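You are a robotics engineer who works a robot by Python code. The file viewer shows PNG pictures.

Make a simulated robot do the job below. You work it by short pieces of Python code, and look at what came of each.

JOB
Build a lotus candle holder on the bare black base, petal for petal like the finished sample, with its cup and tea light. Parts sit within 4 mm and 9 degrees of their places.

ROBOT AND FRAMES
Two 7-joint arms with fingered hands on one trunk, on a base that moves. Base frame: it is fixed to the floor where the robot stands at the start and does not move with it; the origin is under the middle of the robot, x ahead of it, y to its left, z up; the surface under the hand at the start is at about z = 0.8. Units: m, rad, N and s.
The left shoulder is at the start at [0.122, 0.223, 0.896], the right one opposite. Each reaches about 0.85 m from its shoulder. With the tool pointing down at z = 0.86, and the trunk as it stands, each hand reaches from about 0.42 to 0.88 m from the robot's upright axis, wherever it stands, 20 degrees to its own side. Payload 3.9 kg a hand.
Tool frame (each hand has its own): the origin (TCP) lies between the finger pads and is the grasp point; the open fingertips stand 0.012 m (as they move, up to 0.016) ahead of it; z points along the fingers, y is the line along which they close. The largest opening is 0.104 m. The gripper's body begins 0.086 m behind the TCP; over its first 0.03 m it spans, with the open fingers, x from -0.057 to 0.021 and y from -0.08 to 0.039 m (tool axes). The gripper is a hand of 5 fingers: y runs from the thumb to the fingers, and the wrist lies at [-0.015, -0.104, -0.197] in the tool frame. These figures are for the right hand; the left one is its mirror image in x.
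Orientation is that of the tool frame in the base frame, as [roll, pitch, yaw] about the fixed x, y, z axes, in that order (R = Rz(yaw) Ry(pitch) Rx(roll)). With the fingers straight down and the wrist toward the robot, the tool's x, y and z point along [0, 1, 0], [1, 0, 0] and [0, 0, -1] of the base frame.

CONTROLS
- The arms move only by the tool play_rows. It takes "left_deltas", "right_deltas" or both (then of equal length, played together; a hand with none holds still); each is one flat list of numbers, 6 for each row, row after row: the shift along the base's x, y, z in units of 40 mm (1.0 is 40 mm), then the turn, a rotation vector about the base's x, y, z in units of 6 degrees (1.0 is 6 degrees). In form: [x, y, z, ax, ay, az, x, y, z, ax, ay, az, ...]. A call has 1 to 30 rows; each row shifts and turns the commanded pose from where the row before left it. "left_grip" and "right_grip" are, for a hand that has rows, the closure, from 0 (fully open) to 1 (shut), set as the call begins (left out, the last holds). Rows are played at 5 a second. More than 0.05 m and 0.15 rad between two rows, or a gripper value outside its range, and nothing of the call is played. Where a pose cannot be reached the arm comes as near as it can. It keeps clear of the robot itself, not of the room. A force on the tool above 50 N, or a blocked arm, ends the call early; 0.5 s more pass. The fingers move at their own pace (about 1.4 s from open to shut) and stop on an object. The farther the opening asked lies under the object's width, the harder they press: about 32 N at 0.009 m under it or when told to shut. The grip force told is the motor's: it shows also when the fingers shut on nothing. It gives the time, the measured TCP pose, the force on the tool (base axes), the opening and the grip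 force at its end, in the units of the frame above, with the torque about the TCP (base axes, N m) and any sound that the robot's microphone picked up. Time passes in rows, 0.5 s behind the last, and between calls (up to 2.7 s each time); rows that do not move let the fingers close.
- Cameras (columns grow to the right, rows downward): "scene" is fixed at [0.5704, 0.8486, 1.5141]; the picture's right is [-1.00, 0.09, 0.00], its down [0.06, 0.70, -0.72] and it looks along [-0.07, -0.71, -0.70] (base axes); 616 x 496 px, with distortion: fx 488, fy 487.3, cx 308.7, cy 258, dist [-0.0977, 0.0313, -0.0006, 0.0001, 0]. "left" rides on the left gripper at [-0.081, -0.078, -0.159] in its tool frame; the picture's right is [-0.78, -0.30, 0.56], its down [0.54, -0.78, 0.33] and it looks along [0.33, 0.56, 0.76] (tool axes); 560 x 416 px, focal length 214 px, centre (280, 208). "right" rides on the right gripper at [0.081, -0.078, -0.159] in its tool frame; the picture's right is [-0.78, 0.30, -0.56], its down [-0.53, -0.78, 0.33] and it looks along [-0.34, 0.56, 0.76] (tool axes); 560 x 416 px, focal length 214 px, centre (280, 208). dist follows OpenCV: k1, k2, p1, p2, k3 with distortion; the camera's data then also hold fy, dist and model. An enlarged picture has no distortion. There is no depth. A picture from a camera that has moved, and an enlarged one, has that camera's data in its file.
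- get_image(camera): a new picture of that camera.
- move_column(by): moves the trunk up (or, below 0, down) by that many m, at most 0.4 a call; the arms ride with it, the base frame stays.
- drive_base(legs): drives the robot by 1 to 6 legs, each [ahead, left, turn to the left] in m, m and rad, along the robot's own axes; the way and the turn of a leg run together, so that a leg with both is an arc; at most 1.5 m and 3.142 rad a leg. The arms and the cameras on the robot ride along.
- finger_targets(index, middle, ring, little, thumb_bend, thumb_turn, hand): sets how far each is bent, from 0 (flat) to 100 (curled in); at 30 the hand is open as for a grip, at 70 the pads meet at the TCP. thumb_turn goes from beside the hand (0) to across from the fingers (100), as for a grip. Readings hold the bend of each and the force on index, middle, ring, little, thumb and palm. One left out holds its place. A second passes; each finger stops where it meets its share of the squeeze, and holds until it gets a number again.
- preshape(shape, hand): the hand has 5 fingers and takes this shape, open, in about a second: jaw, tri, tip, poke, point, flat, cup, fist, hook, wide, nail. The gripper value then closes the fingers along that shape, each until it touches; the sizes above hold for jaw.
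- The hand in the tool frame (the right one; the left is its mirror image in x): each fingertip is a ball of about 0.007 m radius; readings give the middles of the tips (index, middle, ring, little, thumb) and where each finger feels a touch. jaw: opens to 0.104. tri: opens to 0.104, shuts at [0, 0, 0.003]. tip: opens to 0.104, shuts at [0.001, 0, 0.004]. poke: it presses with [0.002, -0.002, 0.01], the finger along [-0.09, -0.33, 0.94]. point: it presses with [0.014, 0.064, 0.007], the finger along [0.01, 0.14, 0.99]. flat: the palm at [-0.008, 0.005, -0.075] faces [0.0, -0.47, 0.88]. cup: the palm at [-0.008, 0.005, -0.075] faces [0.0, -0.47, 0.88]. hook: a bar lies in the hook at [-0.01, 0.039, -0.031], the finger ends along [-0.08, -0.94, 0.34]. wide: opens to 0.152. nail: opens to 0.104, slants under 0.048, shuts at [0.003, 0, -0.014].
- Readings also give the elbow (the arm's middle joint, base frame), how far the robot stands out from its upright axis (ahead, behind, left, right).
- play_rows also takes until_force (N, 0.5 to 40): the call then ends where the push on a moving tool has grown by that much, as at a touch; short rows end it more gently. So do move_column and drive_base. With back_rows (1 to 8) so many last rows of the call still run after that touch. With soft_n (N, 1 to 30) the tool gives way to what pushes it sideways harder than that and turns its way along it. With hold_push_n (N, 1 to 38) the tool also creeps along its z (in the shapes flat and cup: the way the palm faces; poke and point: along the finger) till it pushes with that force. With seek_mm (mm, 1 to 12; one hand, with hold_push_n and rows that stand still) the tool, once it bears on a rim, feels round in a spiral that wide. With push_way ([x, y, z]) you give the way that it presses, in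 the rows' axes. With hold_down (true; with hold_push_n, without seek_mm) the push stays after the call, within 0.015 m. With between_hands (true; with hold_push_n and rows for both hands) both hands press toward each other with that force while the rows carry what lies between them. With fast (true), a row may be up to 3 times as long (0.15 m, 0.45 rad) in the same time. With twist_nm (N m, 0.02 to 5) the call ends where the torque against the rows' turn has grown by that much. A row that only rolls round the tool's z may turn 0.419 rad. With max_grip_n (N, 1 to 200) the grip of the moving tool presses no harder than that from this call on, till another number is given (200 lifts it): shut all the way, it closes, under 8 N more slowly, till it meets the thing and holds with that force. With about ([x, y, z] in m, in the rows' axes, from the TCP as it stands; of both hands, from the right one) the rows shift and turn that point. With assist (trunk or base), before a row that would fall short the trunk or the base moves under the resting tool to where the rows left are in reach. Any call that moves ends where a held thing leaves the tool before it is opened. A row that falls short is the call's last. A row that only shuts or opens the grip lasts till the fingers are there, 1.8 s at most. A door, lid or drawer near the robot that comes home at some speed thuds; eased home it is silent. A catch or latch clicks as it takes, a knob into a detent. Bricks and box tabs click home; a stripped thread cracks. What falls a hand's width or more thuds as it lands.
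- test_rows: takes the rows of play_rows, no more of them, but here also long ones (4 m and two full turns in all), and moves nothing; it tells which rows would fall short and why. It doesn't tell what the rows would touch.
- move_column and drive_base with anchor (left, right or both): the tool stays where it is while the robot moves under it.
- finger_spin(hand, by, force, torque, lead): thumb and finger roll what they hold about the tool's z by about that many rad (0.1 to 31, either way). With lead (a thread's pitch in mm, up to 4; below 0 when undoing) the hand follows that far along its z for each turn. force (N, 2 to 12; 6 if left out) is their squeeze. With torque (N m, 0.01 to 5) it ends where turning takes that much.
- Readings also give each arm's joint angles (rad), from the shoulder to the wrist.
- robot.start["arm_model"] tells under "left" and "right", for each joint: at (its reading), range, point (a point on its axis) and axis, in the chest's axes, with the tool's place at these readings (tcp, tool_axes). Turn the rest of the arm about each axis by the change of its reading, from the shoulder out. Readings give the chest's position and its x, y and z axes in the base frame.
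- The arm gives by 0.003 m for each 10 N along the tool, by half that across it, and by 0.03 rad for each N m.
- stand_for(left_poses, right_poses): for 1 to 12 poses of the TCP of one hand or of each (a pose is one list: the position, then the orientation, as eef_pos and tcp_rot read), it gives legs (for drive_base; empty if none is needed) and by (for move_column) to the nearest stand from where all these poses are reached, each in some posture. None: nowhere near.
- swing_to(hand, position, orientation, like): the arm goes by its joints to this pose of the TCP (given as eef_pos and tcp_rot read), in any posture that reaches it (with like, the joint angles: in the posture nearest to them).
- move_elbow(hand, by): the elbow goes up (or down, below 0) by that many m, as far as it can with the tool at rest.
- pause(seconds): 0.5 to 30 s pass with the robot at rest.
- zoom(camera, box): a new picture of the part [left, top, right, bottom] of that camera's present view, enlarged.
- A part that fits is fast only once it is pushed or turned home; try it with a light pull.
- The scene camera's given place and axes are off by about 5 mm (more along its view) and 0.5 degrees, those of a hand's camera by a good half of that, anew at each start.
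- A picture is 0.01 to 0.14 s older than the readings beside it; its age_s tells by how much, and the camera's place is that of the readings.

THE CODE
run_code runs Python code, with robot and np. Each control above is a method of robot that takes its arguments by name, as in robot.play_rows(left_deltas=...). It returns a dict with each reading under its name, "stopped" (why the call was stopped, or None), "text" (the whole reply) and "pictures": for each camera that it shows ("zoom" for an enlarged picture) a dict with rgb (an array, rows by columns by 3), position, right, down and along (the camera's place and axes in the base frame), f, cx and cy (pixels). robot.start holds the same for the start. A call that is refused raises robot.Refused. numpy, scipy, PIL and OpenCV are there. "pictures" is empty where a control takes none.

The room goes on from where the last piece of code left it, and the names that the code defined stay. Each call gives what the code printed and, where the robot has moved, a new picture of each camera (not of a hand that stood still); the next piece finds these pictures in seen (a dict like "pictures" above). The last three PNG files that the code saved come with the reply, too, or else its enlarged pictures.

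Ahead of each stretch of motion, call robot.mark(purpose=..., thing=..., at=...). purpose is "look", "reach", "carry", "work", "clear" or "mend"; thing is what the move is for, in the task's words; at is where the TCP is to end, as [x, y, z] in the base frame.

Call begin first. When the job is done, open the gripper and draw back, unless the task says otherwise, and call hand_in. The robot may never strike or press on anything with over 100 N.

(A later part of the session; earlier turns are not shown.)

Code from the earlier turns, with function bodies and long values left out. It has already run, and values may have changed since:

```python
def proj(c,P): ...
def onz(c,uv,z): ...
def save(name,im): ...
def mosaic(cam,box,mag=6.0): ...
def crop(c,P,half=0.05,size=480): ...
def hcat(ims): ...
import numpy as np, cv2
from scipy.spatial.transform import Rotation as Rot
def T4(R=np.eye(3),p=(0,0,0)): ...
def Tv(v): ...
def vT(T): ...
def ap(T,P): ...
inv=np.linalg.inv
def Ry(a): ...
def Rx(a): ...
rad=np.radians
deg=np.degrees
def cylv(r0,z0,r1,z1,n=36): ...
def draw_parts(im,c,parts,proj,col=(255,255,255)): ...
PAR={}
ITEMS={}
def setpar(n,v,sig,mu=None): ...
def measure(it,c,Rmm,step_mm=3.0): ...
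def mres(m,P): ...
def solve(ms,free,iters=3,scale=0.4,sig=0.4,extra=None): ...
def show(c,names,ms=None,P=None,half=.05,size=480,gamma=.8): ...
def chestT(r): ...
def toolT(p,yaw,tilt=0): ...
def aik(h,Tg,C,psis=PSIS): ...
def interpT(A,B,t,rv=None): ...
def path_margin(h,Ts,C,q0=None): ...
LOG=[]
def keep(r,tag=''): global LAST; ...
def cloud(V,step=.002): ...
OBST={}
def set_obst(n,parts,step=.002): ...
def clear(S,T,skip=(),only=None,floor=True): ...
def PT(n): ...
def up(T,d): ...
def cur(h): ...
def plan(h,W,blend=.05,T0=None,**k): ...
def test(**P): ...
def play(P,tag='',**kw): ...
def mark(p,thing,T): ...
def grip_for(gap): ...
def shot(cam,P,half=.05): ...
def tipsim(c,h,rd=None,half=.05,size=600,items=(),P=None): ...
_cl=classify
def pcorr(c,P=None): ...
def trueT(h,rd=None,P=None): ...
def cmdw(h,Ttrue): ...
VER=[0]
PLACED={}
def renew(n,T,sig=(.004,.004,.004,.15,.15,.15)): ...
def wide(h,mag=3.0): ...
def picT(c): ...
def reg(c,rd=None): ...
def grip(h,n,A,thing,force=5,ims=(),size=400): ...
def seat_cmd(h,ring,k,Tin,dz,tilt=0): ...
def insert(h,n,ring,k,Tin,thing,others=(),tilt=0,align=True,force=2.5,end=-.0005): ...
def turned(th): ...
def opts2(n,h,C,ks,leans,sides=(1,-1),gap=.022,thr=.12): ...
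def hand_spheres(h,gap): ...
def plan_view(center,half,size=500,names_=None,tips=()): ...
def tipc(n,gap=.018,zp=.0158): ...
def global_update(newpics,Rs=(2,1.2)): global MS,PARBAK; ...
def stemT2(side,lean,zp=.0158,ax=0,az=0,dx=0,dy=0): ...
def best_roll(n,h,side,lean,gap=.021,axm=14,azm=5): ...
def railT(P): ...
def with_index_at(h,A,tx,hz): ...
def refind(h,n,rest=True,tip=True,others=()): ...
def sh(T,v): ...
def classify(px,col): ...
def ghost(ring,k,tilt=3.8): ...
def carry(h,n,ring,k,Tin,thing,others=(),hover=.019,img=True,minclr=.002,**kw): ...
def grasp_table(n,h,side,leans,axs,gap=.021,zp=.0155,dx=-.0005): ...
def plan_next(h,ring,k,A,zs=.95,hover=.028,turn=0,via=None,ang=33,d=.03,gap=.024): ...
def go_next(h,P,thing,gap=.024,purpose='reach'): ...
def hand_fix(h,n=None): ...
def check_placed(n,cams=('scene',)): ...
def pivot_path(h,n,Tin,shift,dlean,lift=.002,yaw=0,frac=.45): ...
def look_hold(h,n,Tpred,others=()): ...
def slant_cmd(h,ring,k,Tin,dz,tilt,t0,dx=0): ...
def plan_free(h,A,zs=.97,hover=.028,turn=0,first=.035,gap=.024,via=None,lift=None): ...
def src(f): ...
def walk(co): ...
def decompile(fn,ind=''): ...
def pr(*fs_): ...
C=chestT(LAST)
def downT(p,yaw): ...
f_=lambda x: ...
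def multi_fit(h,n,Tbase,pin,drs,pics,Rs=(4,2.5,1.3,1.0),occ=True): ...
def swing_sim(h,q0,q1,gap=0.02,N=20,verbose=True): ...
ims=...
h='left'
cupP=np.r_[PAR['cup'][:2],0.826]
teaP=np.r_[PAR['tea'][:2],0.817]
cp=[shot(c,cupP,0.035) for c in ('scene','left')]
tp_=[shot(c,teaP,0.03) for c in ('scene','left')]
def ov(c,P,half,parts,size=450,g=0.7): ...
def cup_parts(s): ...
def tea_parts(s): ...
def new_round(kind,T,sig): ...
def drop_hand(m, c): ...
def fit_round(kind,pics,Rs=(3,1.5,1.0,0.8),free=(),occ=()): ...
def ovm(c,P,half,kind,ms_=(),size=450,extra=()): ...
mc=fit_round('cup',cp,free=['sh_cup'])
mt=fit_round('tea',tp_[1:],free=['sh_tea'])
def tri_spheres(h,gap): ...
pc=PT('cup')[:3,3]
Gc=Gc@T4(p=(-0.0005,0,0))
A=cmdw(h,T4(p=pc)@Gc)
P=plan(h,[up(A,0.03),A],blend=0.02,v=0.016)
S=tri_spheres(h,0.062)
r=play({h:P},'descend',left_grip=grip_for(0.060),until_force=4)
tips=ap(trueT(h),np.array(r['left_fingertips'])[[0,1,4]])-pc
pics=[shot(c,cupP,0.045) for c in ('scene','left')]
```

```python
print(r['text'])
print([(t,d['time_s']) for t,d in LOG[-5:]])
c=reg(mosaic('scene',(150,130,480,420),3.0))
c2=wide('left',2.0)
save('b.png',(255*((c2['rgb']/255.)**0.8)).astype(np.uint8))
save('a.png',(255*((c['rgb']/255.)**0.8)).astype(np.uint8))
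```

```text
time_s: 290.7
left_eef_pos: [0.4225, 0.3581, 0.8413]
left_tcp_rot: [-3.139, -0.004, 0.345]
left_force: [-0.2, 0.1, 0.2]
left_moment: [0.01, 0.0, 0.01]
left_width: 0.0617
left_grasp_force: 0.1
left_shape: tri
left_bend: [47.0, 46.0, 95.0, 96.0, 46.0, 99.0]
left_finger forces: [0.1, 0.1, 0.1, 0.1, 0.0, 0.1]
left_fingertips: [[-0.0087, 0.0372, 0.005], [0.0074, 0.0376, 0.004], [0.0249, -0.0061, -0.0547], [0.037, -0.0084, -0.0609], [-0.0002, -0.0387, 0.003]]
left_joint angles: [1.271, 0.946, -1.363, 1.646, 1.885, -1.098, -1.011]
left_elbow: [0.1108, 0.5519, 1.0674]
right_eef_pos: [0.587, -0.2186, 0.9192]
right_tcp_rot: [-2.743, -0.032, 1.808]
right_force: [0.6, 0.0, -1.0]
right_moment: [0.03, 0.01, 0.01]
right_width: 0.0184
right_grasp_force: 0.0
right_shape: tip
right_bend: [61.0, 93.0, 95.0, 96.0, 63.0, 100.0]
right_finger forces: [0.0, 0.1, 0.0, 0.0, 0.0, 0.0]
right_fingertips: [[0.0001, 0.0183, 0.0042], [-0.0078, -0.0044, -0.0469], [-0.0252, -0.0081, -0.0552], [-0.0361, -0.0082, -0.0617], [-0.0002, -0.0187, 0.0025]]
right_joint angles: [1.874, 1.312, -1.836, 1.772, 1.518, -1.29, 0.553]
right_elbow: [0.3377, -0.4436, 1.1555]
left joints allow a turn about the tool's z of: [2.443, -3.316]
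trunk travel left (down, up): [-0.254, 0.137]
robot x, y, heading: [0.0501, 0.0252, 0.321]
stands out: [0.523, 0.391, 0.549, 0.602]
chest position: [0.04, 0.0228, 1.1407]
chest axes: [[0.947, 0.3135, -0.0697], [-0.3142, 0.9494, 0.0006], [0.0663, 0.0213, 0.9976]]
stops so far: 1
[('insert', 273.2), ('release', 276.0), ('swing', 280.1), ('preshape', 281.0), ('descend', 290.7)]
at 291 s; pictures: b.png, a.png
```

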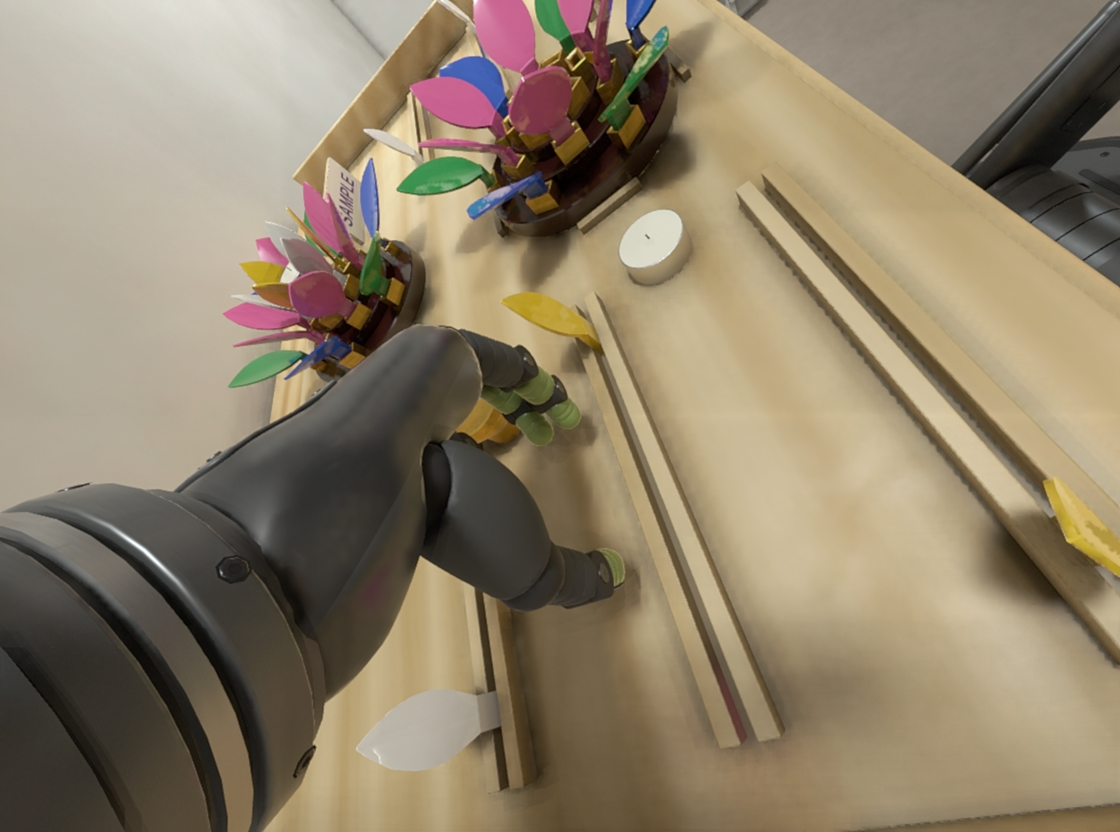

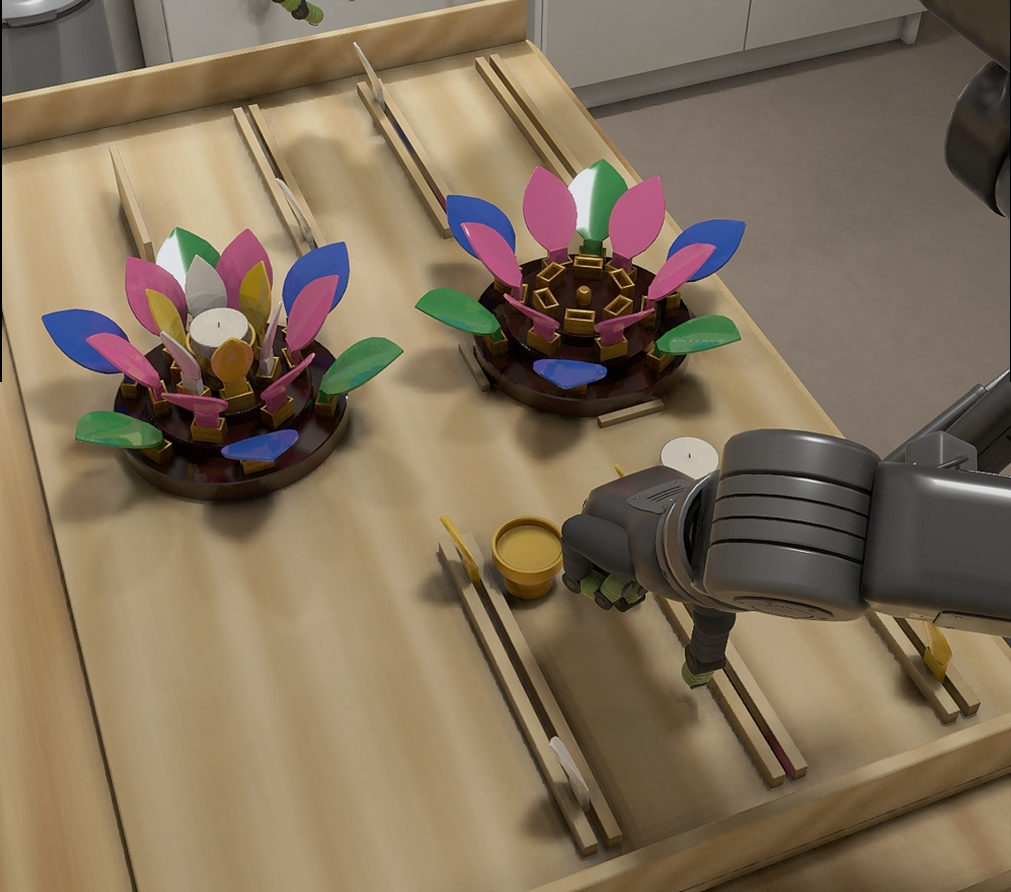

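```python
p0=onz(pcorr(c),np.array([528,546.]),0.809+0.0337); print(p0)
cupP=np.r_[p0[:2],0.826]
cp=[shot(x,cupP,0.035) for x in ('scene','left')]
new_round('cup',T4(p=(p0[0],p0[1],0.809)),(0.003,0.003,0.0002,0.002,0.002,1e-4))
mc=fit_round('cup',cp[:1])
set_obst('cup',ITEMS['cup']['fn'](PAR))
def recheck(n,cams,half=0.045):
    T_old=PT(n).copy(); renew(n,T_old,(0.003,0.003,0.0005,0.05,0.05,0.04)); it=ITEMS[n]
    pics=[shot(c_,ap(T_old,(0.006,0,0.035)),half) for c_ in cams]
    for Rmm in (3,2,1.2,1):
        m1=[m for m in (measure(it,c_,Rmm,2) for c_ in pics if c_ is not None) if m and len(m['I'])>=6]
        if m1: solve(m1,[it['name']],3,scale=Rmm/4,extra=[])
    d=vT(inv(T_old)@PT(n)); set_obst(n,it['fn'](PAR),0.0015)
    print(n,'moved',(d[:3]*1000).round(1),deg(d[3:]).round(1),[(m['c']['name'],len(m['I']),round(float(np.median(abs(mres(m,PAR)))),2)) for m in m1])
    return [show(c_,[n],m1,size=350) for c_ in pics if c_ is not None]
ims=recheck('Y1',('scene',))+recheck('Y2',('left',))+recheck('W1',('scene','left'))
save('a.png',hcat([ovm(cp[0],cupP,0.035,'cup',mc,size=350)]+ims))
pc=PT('cup')[:3,3]
for yaw in list(range(-160,-39,10))+list(range(30,131,15)):
    s='%4d'%yaw
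    for tl in (0,8,16):
        A=toolT(pc+[0,0,0.032],rad(yaw))@T4(p=(0,0,0.0035))@T4(Ry(rad(-tl)))@T4(p=(0,0,-0.0035))
        cl=min(clear(tri_spheres(h,0.058),up(A,d),skip=('cup',),floor=False) for d in (0,0.015,0.03))
        s+=' | tilt %d %s %s'%(tl,f_(cl),np.round(aik(h,A,C)[1].max(1)[3],2))
    print(s)
```

```text
[[0.4914 0.2974 0.8427]]
Traceback (most recent call last):
  File "code152", line 2, in <module>
    cupP=np.r_[p0[:2],0.826]
         ~~~~~^^^^^^^^^^^^^^
ValueError: all the input arrays must have same number of dimensions, but the array at index 0 has 2 dimension(s) and the array at index 1 has 1 dimension(s)
at 291 s; pictures: none, as the robot has not moved
```

```python
p0=p0[0]
cupP=np.r_[p0[:2],0.826]
cp=[shot(x,cupP,0.035) for x in ('scene','left')]
new_round('cup',T4(p=(p0[0],p0[1],0.809)),(0.003,0.003,0.0002,0.002,0.002,1e-4))
mc=fit_round('cup',cp[:1])
set_obst('cup',ITEMS['cup']['fn'](PAR))
def recheck(n,cams,half=0.045):
    T_old=PT(n).copy(); renew(n,T_old,(0.003,0.003,0.0005,0.05,0.05,0.04)); it=ITEMS[n]
    pics=[shot(c_,ap(T_old,(0.006,0,0.035)),half) for c_ in cams]
    for Rmm in (3,2,1.2,1):
        m1=[m for m in (measure(it,c_,Rmm,2) for c_ in pics if c_ is not None) if m and len(m['I'])>=6]
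        if m1: solve(m1,[it['name']],3,scale=Rmm/4,extra=[])
    d=vT(inv(T_old)@PT(n)); set_obst(n,it['fn'](PAR),0.0015)
    print(n,'moved',(d[:3]*1000).round(1),deg(d[3:]).round(1),[(m['c']['name'],len(m['I']),round(float(np.median(abs(mres(m,PAR)))),2)) for m in m1])
    return [show(c_,[n],m1,size=350) for c_ in pics if c_ is not None]
ims=recheck('Y1',('scene',))+recheck('Y2',('left',))+recheck('W1',('scene','left'))
save('a.png',hcat([ovm(cp[0],cupP,0.035,'cup',mc,size=350)]+ims))
pc=PT('cup')[:3,3]
for yaw in list(range(-160,-39,10))+list(range(30,131,15)):
    s='%4d'%yaw
    for tl in (0,8,16):
        A=toolT(pc+[0,0,0.032],rad(yaw))@T4(p=(0,0,0.0035))@T4(Ry(rad(tl)))@T4(p=(0,0,-0.0035))
        cl=min(clear(tri_spheres(h,0.058),up(A,d),skip=('cup',),floor=False) for d in (0,0.015,0.03))
        s+=' | tilt %d %s %s'%(tl,f_(cl),np.round(aik(h,A,C)[1].max(1)[3],2))
    print(s)
```

```text
cup [('scene', 99, 0.51)] pos [0.4906 0.2976 0.809 ] axis [-0.  0.  1.] sd [0.12 0.21 0.2 ]
Y1 moved [ 1.9  3.3 -0.1] [ 3.5 -1.1  3.5] [('scene', 28, 0.23)]
Y2 moved [ 1.2 -1.  -0. ] [-1.4 -1.5 -0.1] [('left', 56, 0.07)]
W1 moved [ 0.2  0.2 -0.1] [ 0.1 -0.3  0.2] [('scene', 12, 0.18), ('left', 55, 0.04)]
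-160 | tilt 0 (-7.7, 'Y1') 0.28 | tilt 8 (-6.4, 'Y1') 0.3 | tilt 16 (-6.4, 'Y1') 0.28
-150 | tilt 0 (-1.2, 'Y1') 0.32 | tilt 8 (-0.1, 'Y1') 0.37 | tilt 16 (-0.1, 'Y1') 0.4
-140 | tilt 0 (5.4, 'Y1') 0.38 | tilt 8 (6.3, 'Y1') 0.43 | tilt 16 (6.1, 'Y2') 0.49
-130 | tilt 0 (10.8, 'rails') 0.43 | tilt 8 (9.5, 'Y2') 0.51 | tilt 16 (5.6, 'Y2') 0.56
-120 | tilt 0 (10.7, 'rails') 0.51 | tilt 8 (10.7, 'rails') 0.57 | tilt 16 (9.5, 'Y2') 0.66
-110 | tilt 0 (10.7, 'rails') 0.58 | tilt 8 (10.7, 'rails') 0.66 | tilt 16 (10.6, 'rails') 0.74
-100 | tilt 0 (8.8, 'Y1') 0.66 | tilt 8 (11.5, 'rails') 0.76 | tilt 16 (11.5, 'rails') 0.79
 -90 | tilt 0 (5.4, 'Y1') 0.77 | tilt 8 (13.4, 'Y1') 0.82 | tilt 16 (14.1, 'rails') 0.88
 -80 | tilt 0 (1.1, 'Y1') 0.82 | tilt 8 (9.4, 'Y1') 0.91 | tilt 16 (18.0, 'Y1') 0.88
 -70 | tilt 0 (-0.6, 'Y1') 0.9 | tilt 8 (7.8, 'Y1') 0.9 | tilt 16 (15.6, 'rails') 0.8
 -60 | tilt 0 (2.5, 'Y1') 0.9 | tilt 8 (8.8, 'Y1') 0.84 | tilt 16 (13.8, 'rails') 0.73
 -50 | tilt 0 (2.6, 'Y1') 0.88 | tilt 8 (7.8, 'Y1') 0.77 | tilt 16 (8.0, 'Y1') 0.66
 -40 | tilt 0 (1.3, 'Y1') 0.8 | tilt 8 (1.5, 'Y1') 0.7 | tilt 16 (1.8, 'Y1') 0.62
  30 | tilt 0 (-6.7, 'Y1') 0.6 | tilt 8 (-8.1, 'Y1') 0.61 | tilt 16 (-8.0, 'Y1') 0.54
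  45 | tilt 0 (2.3, 'Y1') 0.57 | tilt 8 (1.5, 'Y1') 0.52 | tilt 16 (-0.7, 'Y1') 0.48
  60 | tilt 0 (10.9, 'rails') 0.49 | tilt 8 (9.8, 'rails') 0.47 | tilt 16 (8.7, 'rails') 0.43
  75 | tilt 0 (10.8, 'rails') 0.44 | tilt 8 (9.7, 'rails') 0.43 | tilt 16 (8.6, 'rails') 0.36
  90 | tilt 0 (11.3, 'rails') 0.42 | tilt 8 (10.3, 'rails') 0.36 | tilt 16 (9.3, 'rails') 0.33
 105 | tilt 0 (15.3, 'rails') 0.29 | tilt 8 (14.5, 'rails') 0.34 | tilt 16 (13.9, 'rails') 0.29
 120 | tilt 0 (10.1, 'Y2') 0.2 | tilt 8 (14.4, 'rails') 0.29 | tilt 16 (14.4, 'rails') 0.23
at 291 s; pictures: a.png
```

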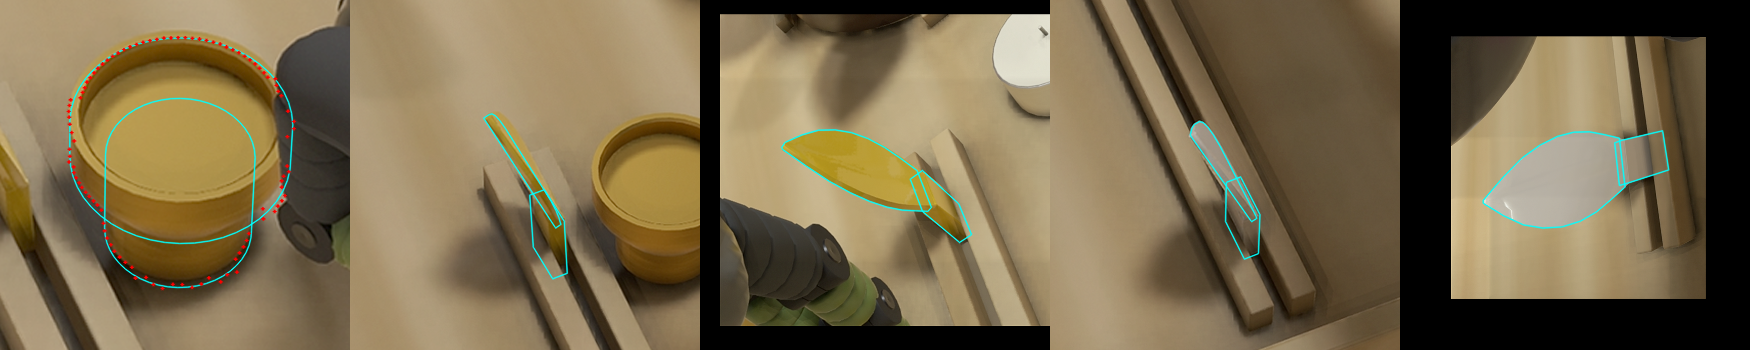

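```python
YC=rad(-112)
Gc=toolT((0,0,0.0287+0.0042),YC)@T4(p=(0.0003,0,0))
A=cmdw(h,T4(p=pc)@Gc); H=up(A,0.03)
W1_=up(cur(h),0.034); W2_=up(H,0.006)
P=plan(h,[W1_,interpT(up(W1_,0.006),W2_,0.6),H],blend=(0.02,0.02),v=0.03,w=0.13)
S=tri_spheres(h,0.062)
cl=[clear(S,interpT(a,b,t)) for a,b in zip([cur(h)]+P[:-1],P) for t in (0.5,1)]
print(len(P),f_(min(cl))); t_=test(left=P); print(t_)
if min(cl)[0]>0.006 and t_.startswith('every'):
    mark('mend','cup',H)
    r=play({h:P},'over cup'); print(r['time_s'])
    hand_fix(h)
    cp=[shot(x,cupP,0.04) for x in ('scene','left')]
    new_round('cup',T4(p=pc),(0.003,0.003,0.0002,0.002,0.002,1e-4))
    mc=fit_round('cup',cp,Rs=(4,2.5,1.5,1,0.8))
    save('a.png',hcat([ovm(c_,cupP,0.04,'cup',mc,size=500) for c_ in cp]))
```

```text
9 (13.8, 'Y2')
every row is in reach
left fingertips at the last pose, as now bent (base frame): [[0.47, 0.266, 0.868], [0.485, 0.259, 0.868], [0.518, 0.295, 0.927], [0.529, 0.291, 0.933], [0.506, 0.333, 0.869]]
over cup left at [0.4924 0.2964 0.8726] err [ 1.7 -2.9 -0.3] mm [0.2 0.3 0.3] deg F [0.4, 0.4, -0.5] w 0.0617 gf 0.1 ff [0. 0.] q [ 1.41  0.45 -1.36  1.09  1.98 -1.63 -1.63]
    left joints allow a turn about the tool's z of: [1.571, -4.189] / stops so far: 1
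292.9
hand left res 0.21 n 530 off [-0.1 -0.7  0.1] sd [0.11 0.18 0.2 ] []
cup [('scene', 86, 0.17), ('left', 99, 0.11)] pos [0.4904 0.2957 0.8089] axis [-0. -0.  1.] sd [0.07 0.11 0.14]
at 293 s; pictures: scene, left, a.png
```

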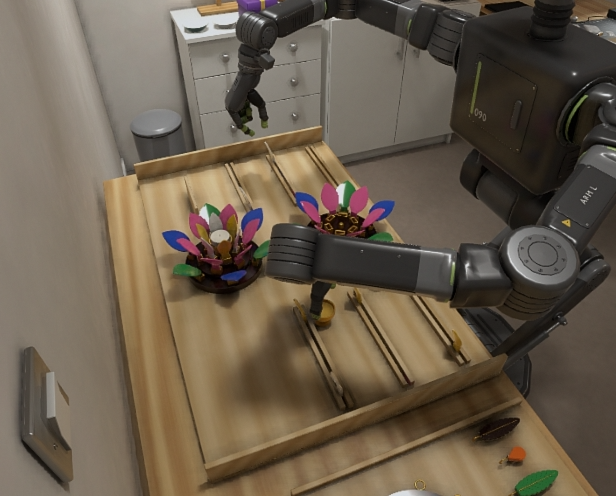

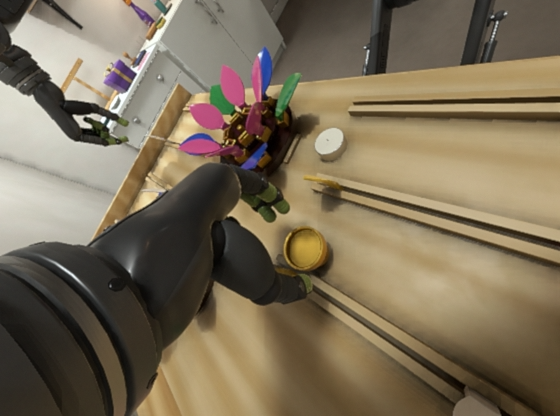

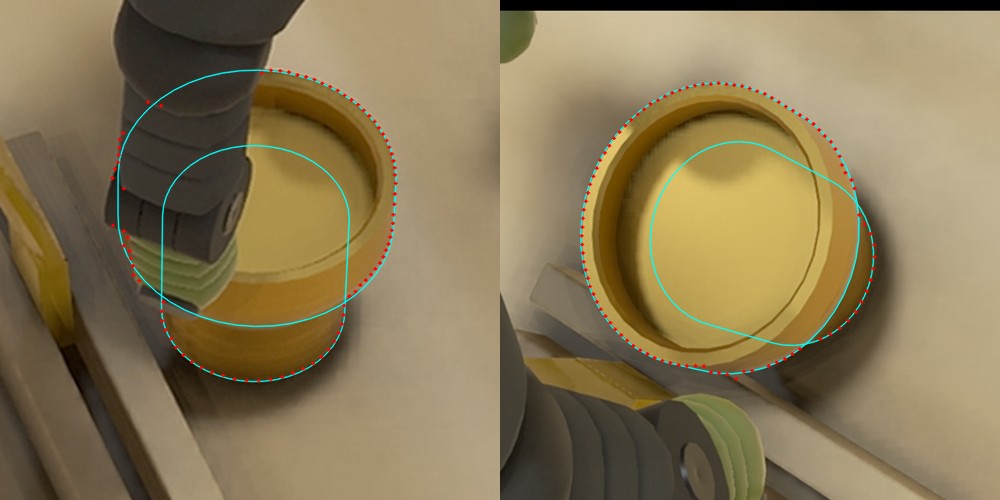

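```python
pc=PT('cup')[:3,3].copy(); set_obst('cup',ITEMS['cup']['fn'](PAR))
A=cmdw(h,T4(p=pc)@Gc)
P=plan(h,[A],v=0.012)
print(len(P),[f_(clear(tri_spheres(h,0.06),T)) for T in P])
mark('reach','cup',A)
r=play({h:P},'descend',left_grip=grip_for(0.055),until_force=4); print(r['time_s'])
hand_fix(h)
cp=[shot(x,cupP,0.045) for x in ('scene','left')]
new_round('cup',T4(p=pc),(0.002,0.002,0.0002,0.002,0.002,1e-4))
mc=fit_round('cup',cp,Rs=(2.5,1.5,1,0.8))
good=len(mc)==2 and all(np.median(abs(mres(m,PAR)))<0.3 and len(m['I'])>40 for m in mc) and np.linalg.norm(PT('cup')[:3,3]-pc)<0.002
tips=ap(trueT(h),np.array(r['left_fingertips'])[[0,1,4]])-PT('cup')[:3,3]; print(tips*1000,np.hypot(tips[:,0],tips[:,1])*1000,good)
ims=[ovm(c_,cupP,0.045,'cup',mc,size=400) for c_ in cp]
if good and not r['stopped']:
    A=cmdw(h,T4(p=PT('cup')[:3,3])@Gc)
    r=play({h:[A]*5},'grip',left_grip=1.0,max_grip_n=8); print(r.get('left_touch'),r['left_fingertips'],r['left_finger forces'])
    hand_fix(h)
    cp=[shot(x,cupP,0.045) for x in ('scene','left')]
    new_round('cup',PT('cup'),(0.002,0.002,0.0005,0.02,0.02,1e-4))
    mc=fit_round('cup',cp,Rs=(2.5,1.5,1,0.8))
    ims+=[ovm(c_,cupP,0.045,'cup',mc,size=400) for c_ in cp]
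    Tin=inv(trueT(h))@PT('cup'); print(Tin)
save('a.png',hcat(ims))
```

```text
5 [(20.2, 'cup'), (14.5, 'cup'), (9.6, 'cup'), (8.2, 'cup'), (8.0, 'cup')]
descend left at [0.4888 0.2954 0.8413] err [-1.8  0.4 -0.6] mm [-0.2 -0.2 -0. ] deg F [0.2, 0.4, -0.2] w 0.0547 gf 0.0 ff [0. 0.] q [ 1.36  0.45 -1.36  1.09  1.95 -1.59 -1.67]
    left joints allow a turn about the tool's z of: [1.571, -4.189] / stops so far: 1
294.7
hand left res 0.25 n 604 off [ 0.3 -0.1 -0.2] sd [0.1  0.14 0.14] []
cup [('scene', 75, 0.22), ('left', 88, 0.13)] pos [0.4905 0.2957 0.8088] axis [-0. -0.  1.] sd [0.07 0.12 0.15]
[[-23.2209 -29.4802  28.3293]
 [ -5.5973 -35.7788  28.8923]
 [ 12.5027  32.4213  30.2278]] [37.5272 36.214  34.7485] True
grip left at [0.4909 0.2945 0.8419] err [ 0.5 -1.1  0.4] mm [ 0.1 -0.2 -0.1] deg F [0.3, -0.7, 1.0] w 0.0362 gf 8.2 ff [4.5 7.8] q [ 1.36  0.44 -1.36  1.08  1.95 -1.59 -1.67]
    left joints allow a turn about the tool's z of: [1.571, -4.189] / stops so far: 1
[[-0.0072, 0.0205, 0.0044], [0.0064, 0.0203, 0.0041], None, None, [0.0005, -0.0223, 0.0033]] [[-0.0094, 0.0253, 0.004], [0.0084, 0.0249, 0.0043], [0.0251, -0.0067, -0.0602], [0.0363, -0.0071, -0.0653], [0.0001, -0.0276, 0.0023]] [4.5, 3.8, 0.1, 0.0, 7.8, 0.0]
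hand left res 0.25 n 607 off [-0.5 -0.5  0.2] sd [0.1  0.14 0.14] []
cup [('scene', 69, 0.15), ('left', 66, 0.15)] pos [0.4903 0.2955 0.8088] axis [ 0.007 -0.035  0.999] sd [0.13 0.22 0.24]
[[ 0.9264 -0.376   0.0225 -0.0005]
 [-0.3765 -0.926   0.0272 -0.0001]
 [ 0.0106 -0.0337 -0.9994  0.0329]
 [ 0.      0.      0.      1.    ]]
at 296 s; pictures: scene, left, a.png
```

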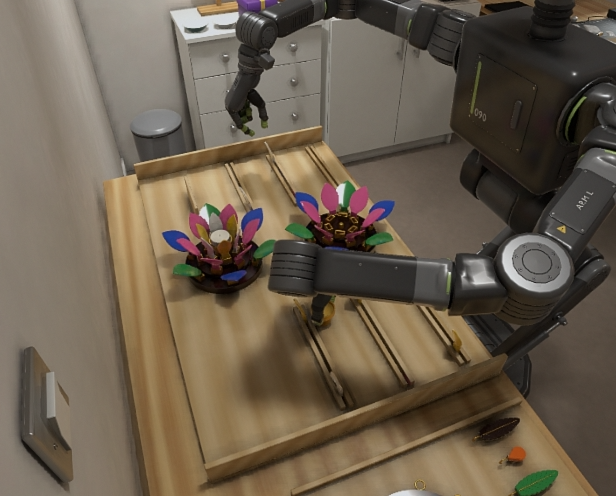

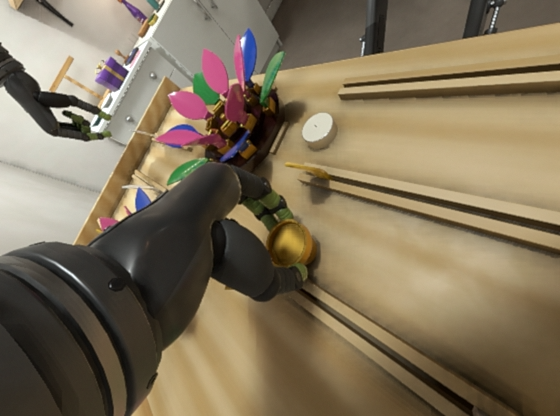

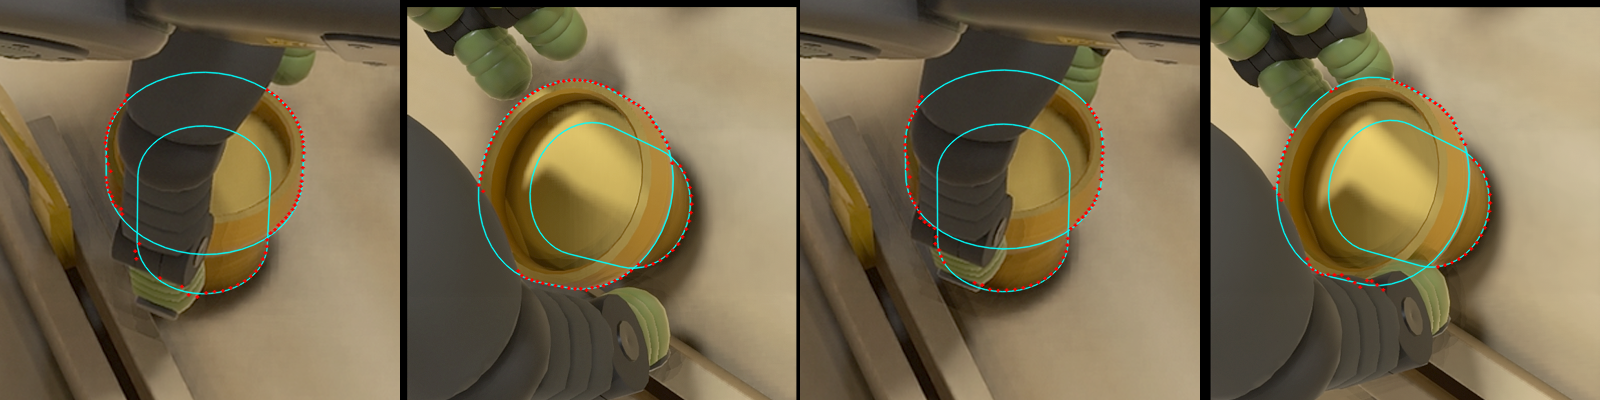

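```python
def round_spheres(kind,Tin):
    pf=cup_parts if kind=='cup' else tea_parts
    V=np.vstack([cloud(p,0.004) for p in pf(PAR['sh_'+kind])]); return np.c_[ap(Tin,V),np.zeros(len(V))]
def tool_for(Tin,p,yaw):
    # true tool pose that puts the held round part upright with its bottom middle at p, hand heading about yaw
    R0=toolT((0,0,0),yaw)[:3,:3]; a=R0@Tin[:3,2]; ax=np.cross(a,[0,0,1]); R=Rot.from_rotvec(ax/max(np.linalg.norm(ax),1e-9)*np.arccos(np.clip(a[2],-1,1))).as_matrix()@R0
    return T4(R,np.array(p)-R@Tin[:3,3])
def check2(h,P,S,Hs,skip=()):
    D=[interpT(a,b,t) for a,b in zip([cur(h)]+P[:-1],P) for t in (0.5,1)]
    c1=min(clear(S,T,skip) for T in D); c2=min(clear(Hs,T,skip) for T in D[3:]) if Hs is not None else (1,'')
    print('rows',len(P),'hand',f_(c1),'held',f_(c2),'margin %.2f'%path_margin(h,[cur(h)]+P,chestT(LAST),np.array(LAST[h+'_joint angles'])))
    return min(c1[0],c2[0])
OBST.pop('cup',None)
CTR=PAR['base'][:2].copy(); YS=rad(-45)
Hc=cmdw(h,tool_for(Tin,np.r_[CTR,0.866],YS))
a0=cur(h); w1=a0.copy(); w1[2,3]=0.955; w2=Hc.copy(); w2[2,3]=0.968
wm=interpT(w1,w2,0.5); wm[2,3]=0.972
P=plan(h,[w1,wm,w2,Hc],blend=(0.055,0.05,0.04),v=0.038,w=0.12)
cl=check2(h,P,tri_spheres(h,0.044),round_spheres('cup',Tin)); t_=test(left=P); print(t_)
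print('seated',f_(clear(tri_spheres(h,0.058),tool_for(Tin,np.r_[CTR,0.846],YS))))
if cl>0.005 and t_.startswith('every'):
    mark('carry','cup',Hc)
    r=play({h:P},'carry cup'); print(r['time_s'],r.get('left_touch'))
    hand_fix(h)
    new_round('cup',trueT(h)@Tin,(0.002,0.002,0.002,0.05,0.05,1e-4))
    Pc=np.r_[CTR,0.875]
    cp=[shot(x,Pc,0.045) for x in ('scene','left')]
    mc=fit_round('cup',cp,Rs=(2.5,1.5,1,0.8),occ=list(PLACED))
    Tn=inv(trueT(h))@PT('cup'); print(Tn[:3,2:].T,Tin[:3,2:].T,'off peg',((PT('cup')[:2,3]-CTR)*1000).round(2))
    peg=[cylv(0.005,0.037,0.005,0.047)+PAR['base'][:3]]
    save('a.png',hcat([ovm(c_,Pc,0.045,'cup',mc,size=600,extra=peg) for c_ in cp]))
```

```text
rows 16 hand (18.1, 'rails') held (9.2, 'base') margin 0.44
every row is in reach
left fingertips at the last pose, as now bent (base frame): [[0.438, 0.064, 0.895], [0.451, 0.077, 0.895], [0.437, 0.111, 0.959], [0.445, 0.119, 0.965], [0.407, 0.108, 0.895]]
seated (9.2, 'base')
carry cup left at [0.4282 0.0872 0.8978] err [ 2.4  1.2 -1.3] mm [-0.4  0.1  0.1] deg F [0.5, 0.7, -0.2] w 0.0355 gf 8.0 ff [4.3 8. ] q [ 1.52  0.45 -1.6   2.06  1.05 -0.98  0.63]
    left joints allow a turn about the tool's z of: [3.491, -2.269] / stops so far: 1
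300.1 [[-0.0072, 0.0194, 0.0034], [0.006, 0.0198, 0.0043], None, None, [-0.0003, -0.0218, 0.0032]]
hand left res 0.27 n 557 off [-1.  -0.8 -0.3] sd [0.05 0.04 0.1 ] []
cup [('scene', 66, 0.08), ('left', 41, 0.08)] pos [0.4278 0.0867 0.8648] axis [-0.024  0.014  1.   ] sd [0.18 0.13 0.11]
[[ 0.0082  0.0051 -1.    ]
 [-0.0002 -0.0002  0.0333]] [[ 0.0225  0.0272 -0.9994]
 [-0.0005 -0.0001  0.0329]] off peg [1.53 0.44]
at 300 s; pictures: scene, left, a.png
```

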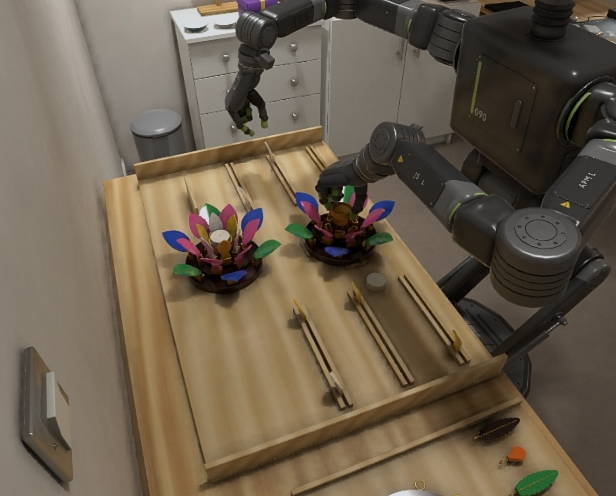

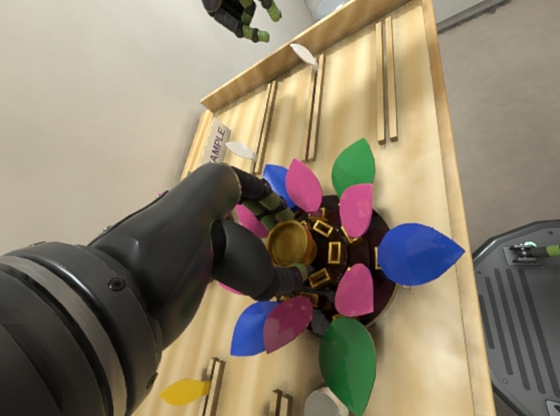

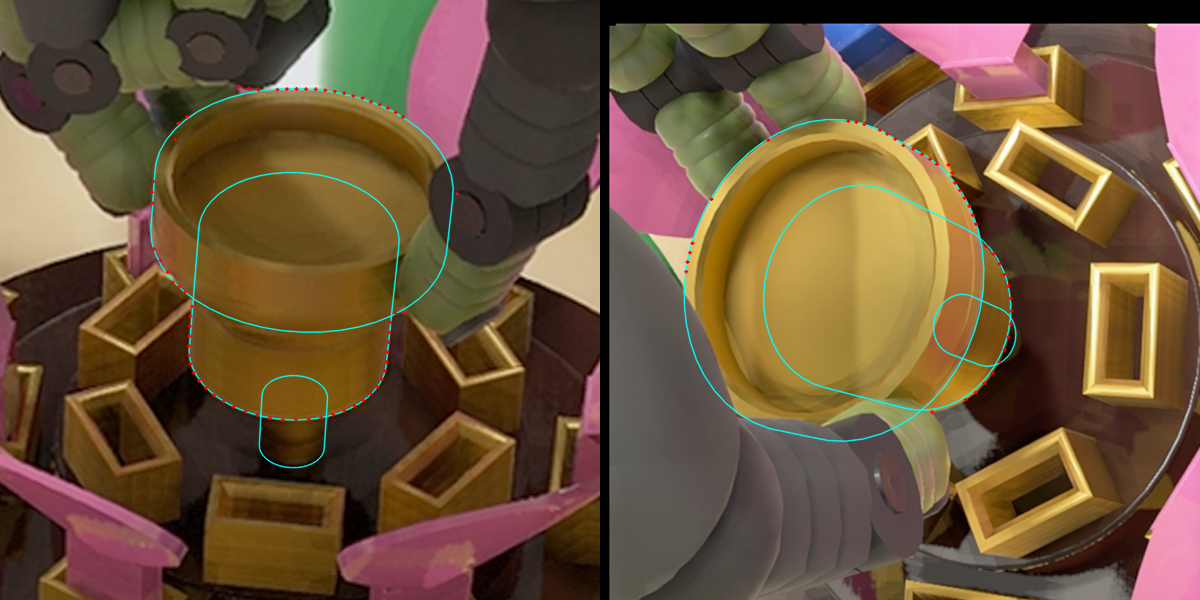

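```python
Tin=Tn
zs_=[0.8628,0.8605,0.8585,0.8565,0.854,0.851,0.8485,0.847,0.846,0.845,0.844]
P=[cmdw(h,tool_for(Tin,np.r_[CTR,z],YS)) for z in zs_]
mark('carry','cup',P[-3])
r=play({h:P},'cup on peg',until_force=4); print(r['time_s'],r.get('left_touch'))
hand_fix(h)
new_round('cup',trueT(h)@Tin,(0.002,0.002,0.002,0.05,0.05,1e-4))
Pc=np.r_[CTR,0.865]
cp=[shot(x,Pc,0.045) for x in ('scene','left')]
mc=fit_round('cup',cp,Rs=(2,1.3,1,0.8),occ=list(PLACED)+['s_inner%d'%i for i in range(6)])
Tn=inv(trueT(h))@PT('cup'); print(Tn[:3,2:].T,Tin[:3,2:].T,'off peg',((PT('cup')[:2,3]-CTR)*1000).round(2))
save('a.png',hcat([ovm(c_,Pc,0.045,'cup',mc,size=600) for c_ in cp]))
```

```text
cup on peg left at [0.4253 0.0863 0.8786] err [-2.2 -0.   1.6] mm [ 0.1 -0.1  0.1] deg F [1.5, 0.8, 2.3] w 0.0370 gf 8.0 ff [4.3 8. ] q [ 1.49  0.44 -1.62  2.04  1.03 -0.98  0.62]
    left joints allow a turn about the tool's z of: [3.316, -2.443] / stops so far: 1
302.7 [[-0.008, 0.0204, 0.0042], [0.0076, 0.0193, 0.0037], None, None, [0.0003, -0.0227, 0.0027]]
hand left res 0.22 n 574 off [ 0.7  0.5 -0.5] sd [0.04 0.04 0.09] []
cup [('scene', 52, 0.15), ('left', 55, 0.04)] pos [0.4259 0.0865 0.8467] axis [-0.004  0.006  1.   ] sd [0.17 0.14 0.11]
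[[ 0.0123 -0.0016 -0.9999]
 [-0.0005 -0.0004  0.0323]] [[ 0.0082  0.0051 -1.    ]
 [-0.0002 -0.0002  0.0333]] off peg [-0.36  0.23]
at 303 s; pictures: scene, left, a.png
```

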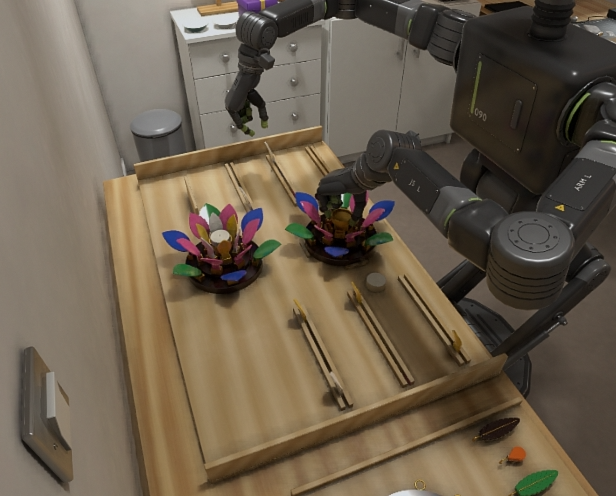

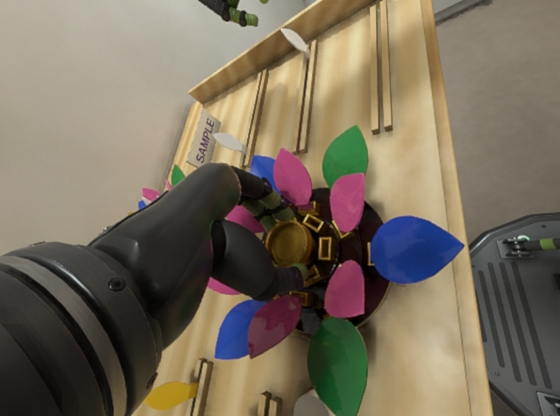

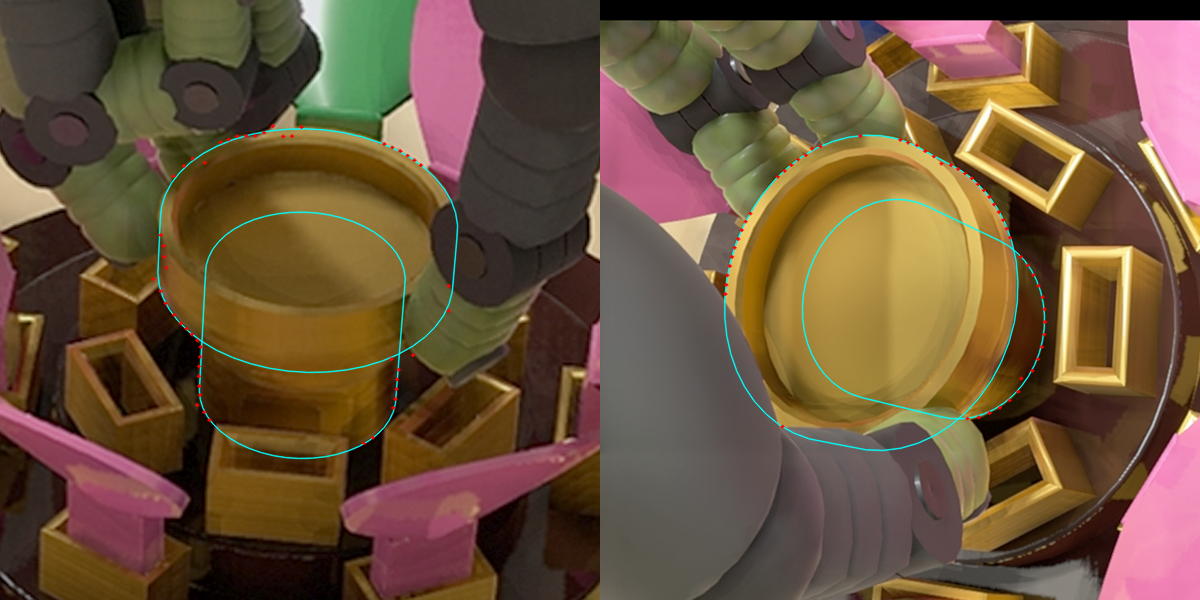

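```python
sp_=PAR['samp'][:3]
c=shot('scene',sp_+[0,0,0.07],0.04)
def circ(r_,z,c0): 
    a=np.linspace(0,2*np.pi,72); return np.c_[r_*np.cos(a),r_*np.sin(a),np.full(72,z)]+c0
def drawc(k,im,C_,col):
    uv=proj(k,C_)
    for q in uv: cv2.circle(im,(int(q[0]*16),int(q[1]*16)),14,col,-1,cv2.LINE_AA,4)
k=crop(pcorr(c),sp_+[0,0,0.07],0.035,800); im=(255*((k['rgb']/255.)**0.7)).astype(np.uint8)
drawc(k,im,circ(0.0221,0.0377+0.0337,sp_),(0,255,255)); drawc(k,im,circ(0.0185,0.0805,sp_),(255,0,0))
c2=cp[0]; b_=PAR['base'][:3]
k2=crop(pcorr(c2),b_+[0,0,0.07],0.035,800); im2=(255*((k2['rgb']/255.)**0.7)).astype(np.uint8)
drawc(k2,im2,circ(0.0221,0.0377+0.0337,b_),(0,255,255)); drawc(k2,im2,circ(0.0192,0.0377+0.0273,b_),(255,0,0))
save('a.png',hcat([im,im2]))
```

```text
at 303 s; pictures: a.png
```

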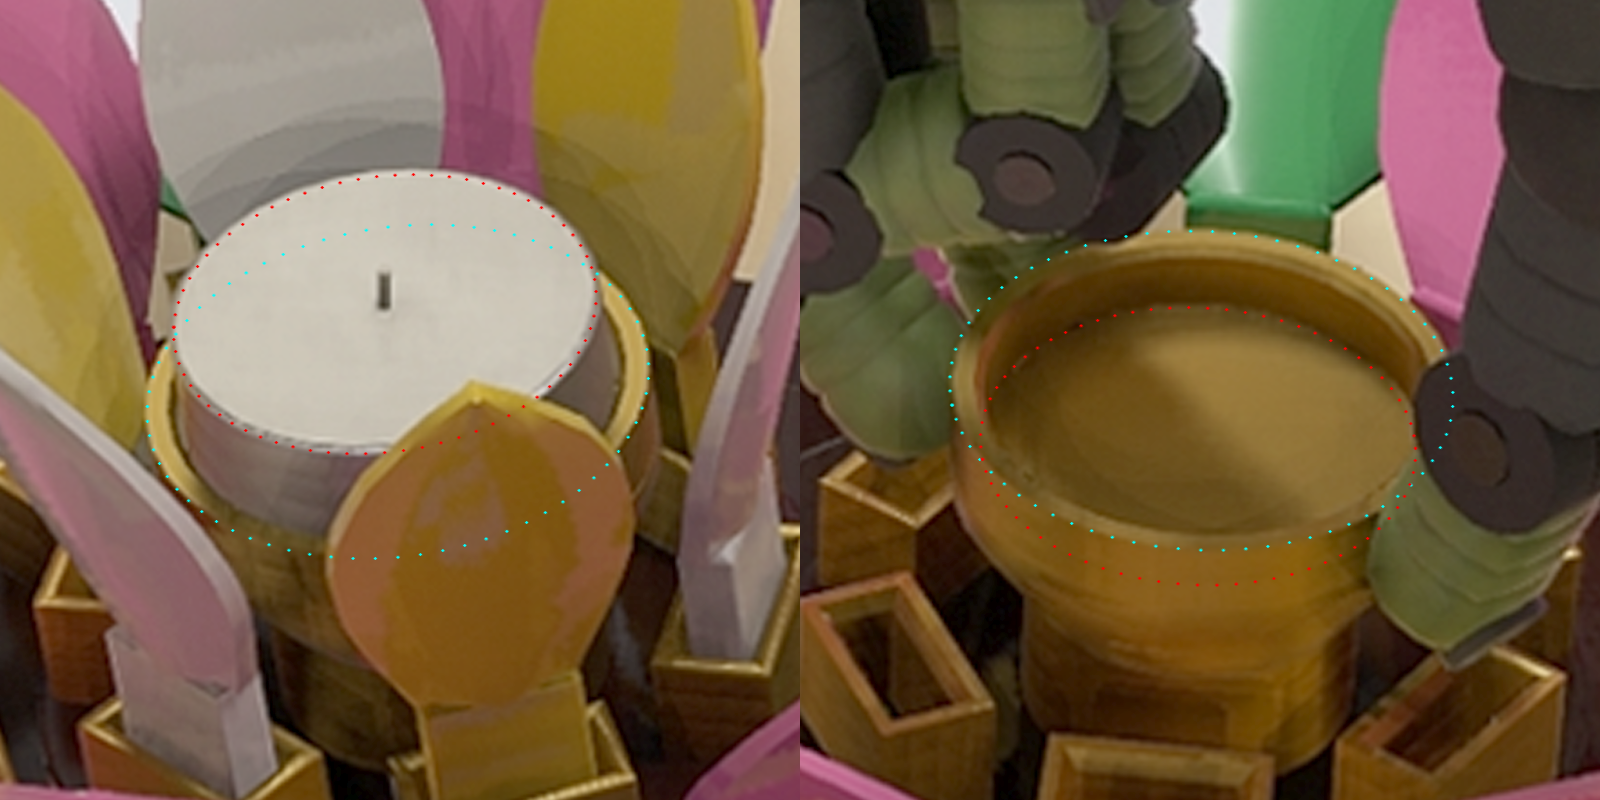

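```python
set_obst('cup',ITEMS['cup']['fn'](PAR),0.0015); CUP_T=PT('cup').copy()
pt=PT('tea')[:3,3].copy()
PIN3=T4(Rx(rad(1.8)),(-0.0003,-0.0002,0.0034))
for yaw in range(-135,46,15):
    A=toolT(pt+[0,0,0.013],rad(yaw))@inv(PIN3)
    cl=min(clear(tri_spheres(h,0.052),up(A,d),skip=('tea',),floor=False) for d in (0,0.015,0.03,0.06,0.09))
    print(yaw,f_(cl),np.round(aik(h,A,C)[1].max(1),2))
```

```text
-135 (2.1, 'P6') [-0.18 -0.18  0.64  0.64]
-120 (0.4, 'G2') [-0.12 -0.12  0.75  0.73]
-105 (1.5, 'G2') [-0.08 -0.08  0.77  0.77]
-90 (1.6, 'G2') [-0.03 -0.03  0.66  0.66]
-75 (5.8, 'G2') [0.02 0.02 0.55 0.55]
-60 (10.7, 'P6') [0.04 0.04 0.38 0.44]
-45 (11.5, 'Y2') [0.04 0.04 0.34 0.34]
-30 (13.4, 'rails') [0.01 0.01 0.26 0.26]
-15 (5.0, 'rails') [-0.01 -0.01  0.2   0.2 ]
0 (1.2, 'rails') [-0.09 -0.09  0.17  0.17]
15 (2.6, 'rails') [-0.14 -0.14  0.18  0.18]
30 (1.7, 'rails') [-0.2  -0.2   0.22  0.22]
45 (3.1, 'rails') [-0.25 -0.25  0.29  0.29]
at 303 s; pictures: none, as the robot has not moved
```

```python
YT=rad(-48)
Gt=toolT((0,0,0.0130),YT)@inv(PIN3)
A=cmdw(h,T4(p=pt)@Gt); H=up(A,0.028)
a0=up(cur(h),0.001); w1=a0.copy(); w1[2,3]=0.95; w2=H.copy(); w2[2,3]=0.955
wm=interpT(w1,w2,0.5); wm[2,3]=0.962
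P=[a0,a0]+plan(h,[w1,wm,w2,H],blend=(0.04,0.04,0.045),v=0.04,w=0.12,T0=a0)
S=tri_spheres(h,0.054)
cl=check2(h,P,S,None,skip=('cup',)); t_=test(left=P); print(t_)
print([f_(clear(S,T)) for T in P])
if cl>0.005 and t_.startswith('every'):
    mark('reach','tea light',H)
    r=play({h:P},'release+go',left_grip=grip_for(0.053)); print(r['time_s'])
    hand_fix(h)
    teaP=pt+[0,0,0.008]
    tp_=[shot(x,teaP,0.035) for x in ('scene','left')]
    new_round('tea',T4(p=pt),(0.002,0.002,0.0002,0.002,0.002,1e-4))
    mt=fit_round('tea',tp_,Rs=(2.5,1.5,1,0.8),free=['sh_tea']); print(PAR['sh_tea'])
    cs=shot('scene',Pc,0.04)
    new_round('cup',CUP_T,(0.001,0.001,0.001,0.02,0.02,1e-4))
    mc=fit_round('cup',[cs],Rs=(1.5,1,0.8),occ=list(PLACED)+['s_inner%d'%i for i in range(6)])
    save('a.png',hcat([ovm(c_,teaP,0.035,'tea',mt,size=450) for c_ in tp_]+[ovm(cs,Pc,0.04,'cup',mc)]))
```

```text
rows 12 hand (9.8, 'base') held (1000.0, '') margin 0.29
every row is in reach
left fingertips at the last pose, as now bent (base frame): [[0.386, 0.198, 0.849], [0.4, 0.211, 0.849], [0.391, 0.243, 0.917], [0.398, 0.253, 0.923], [0.358, 0.243, 0.848]]
[(5.8, 'cup'), (5.8, 'cup'), (7.9, 'cup'), (29.3, 'cup'), (48.7, 'P6'), (46.7, 'P6'), (50.7, 'P6'), (39.7, 'P6'), (22.6, 'P6'), (13.0, 'P6'), (10.6, 'P6'), (12.2, 'P6')]
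release+go left at [0.3767 0.2195 0.8521] err [ 0.7 -2.1 -0.8] mm [ 0.4 -0.1  0.1] deg F [-0.9, 0.5, 0.1] w 0.0533 gf 0.1 ff [0.1 0. ] q [ 1.4   0.92 -1.62  2.19  1.2  -0.79  0.18]
    left joints allow a turn about the tool's z of: [3.316, -2.443] / stops so far: 1
305.5
hand left res 0.23 n 898 off [ 0.5 -1.  -0.5] sd [0.06 0.09 0.12] []
tea [('scene', 83, 0.22), ('left', 79, 0.1)] pos [0.377  0.2208 0.8092] axis [-0. -0.  1.] sd [0.06 0.08 0.15]
[0.0188 0.0154]
cup [('scene', 57, 0.06)] pos [0.4259 0.0865 0.8469] axis [-0.001 -0.     1.   ] sd [0.74 0.2  0.61]
at 306 s; pictures: scene, left, a.png
```

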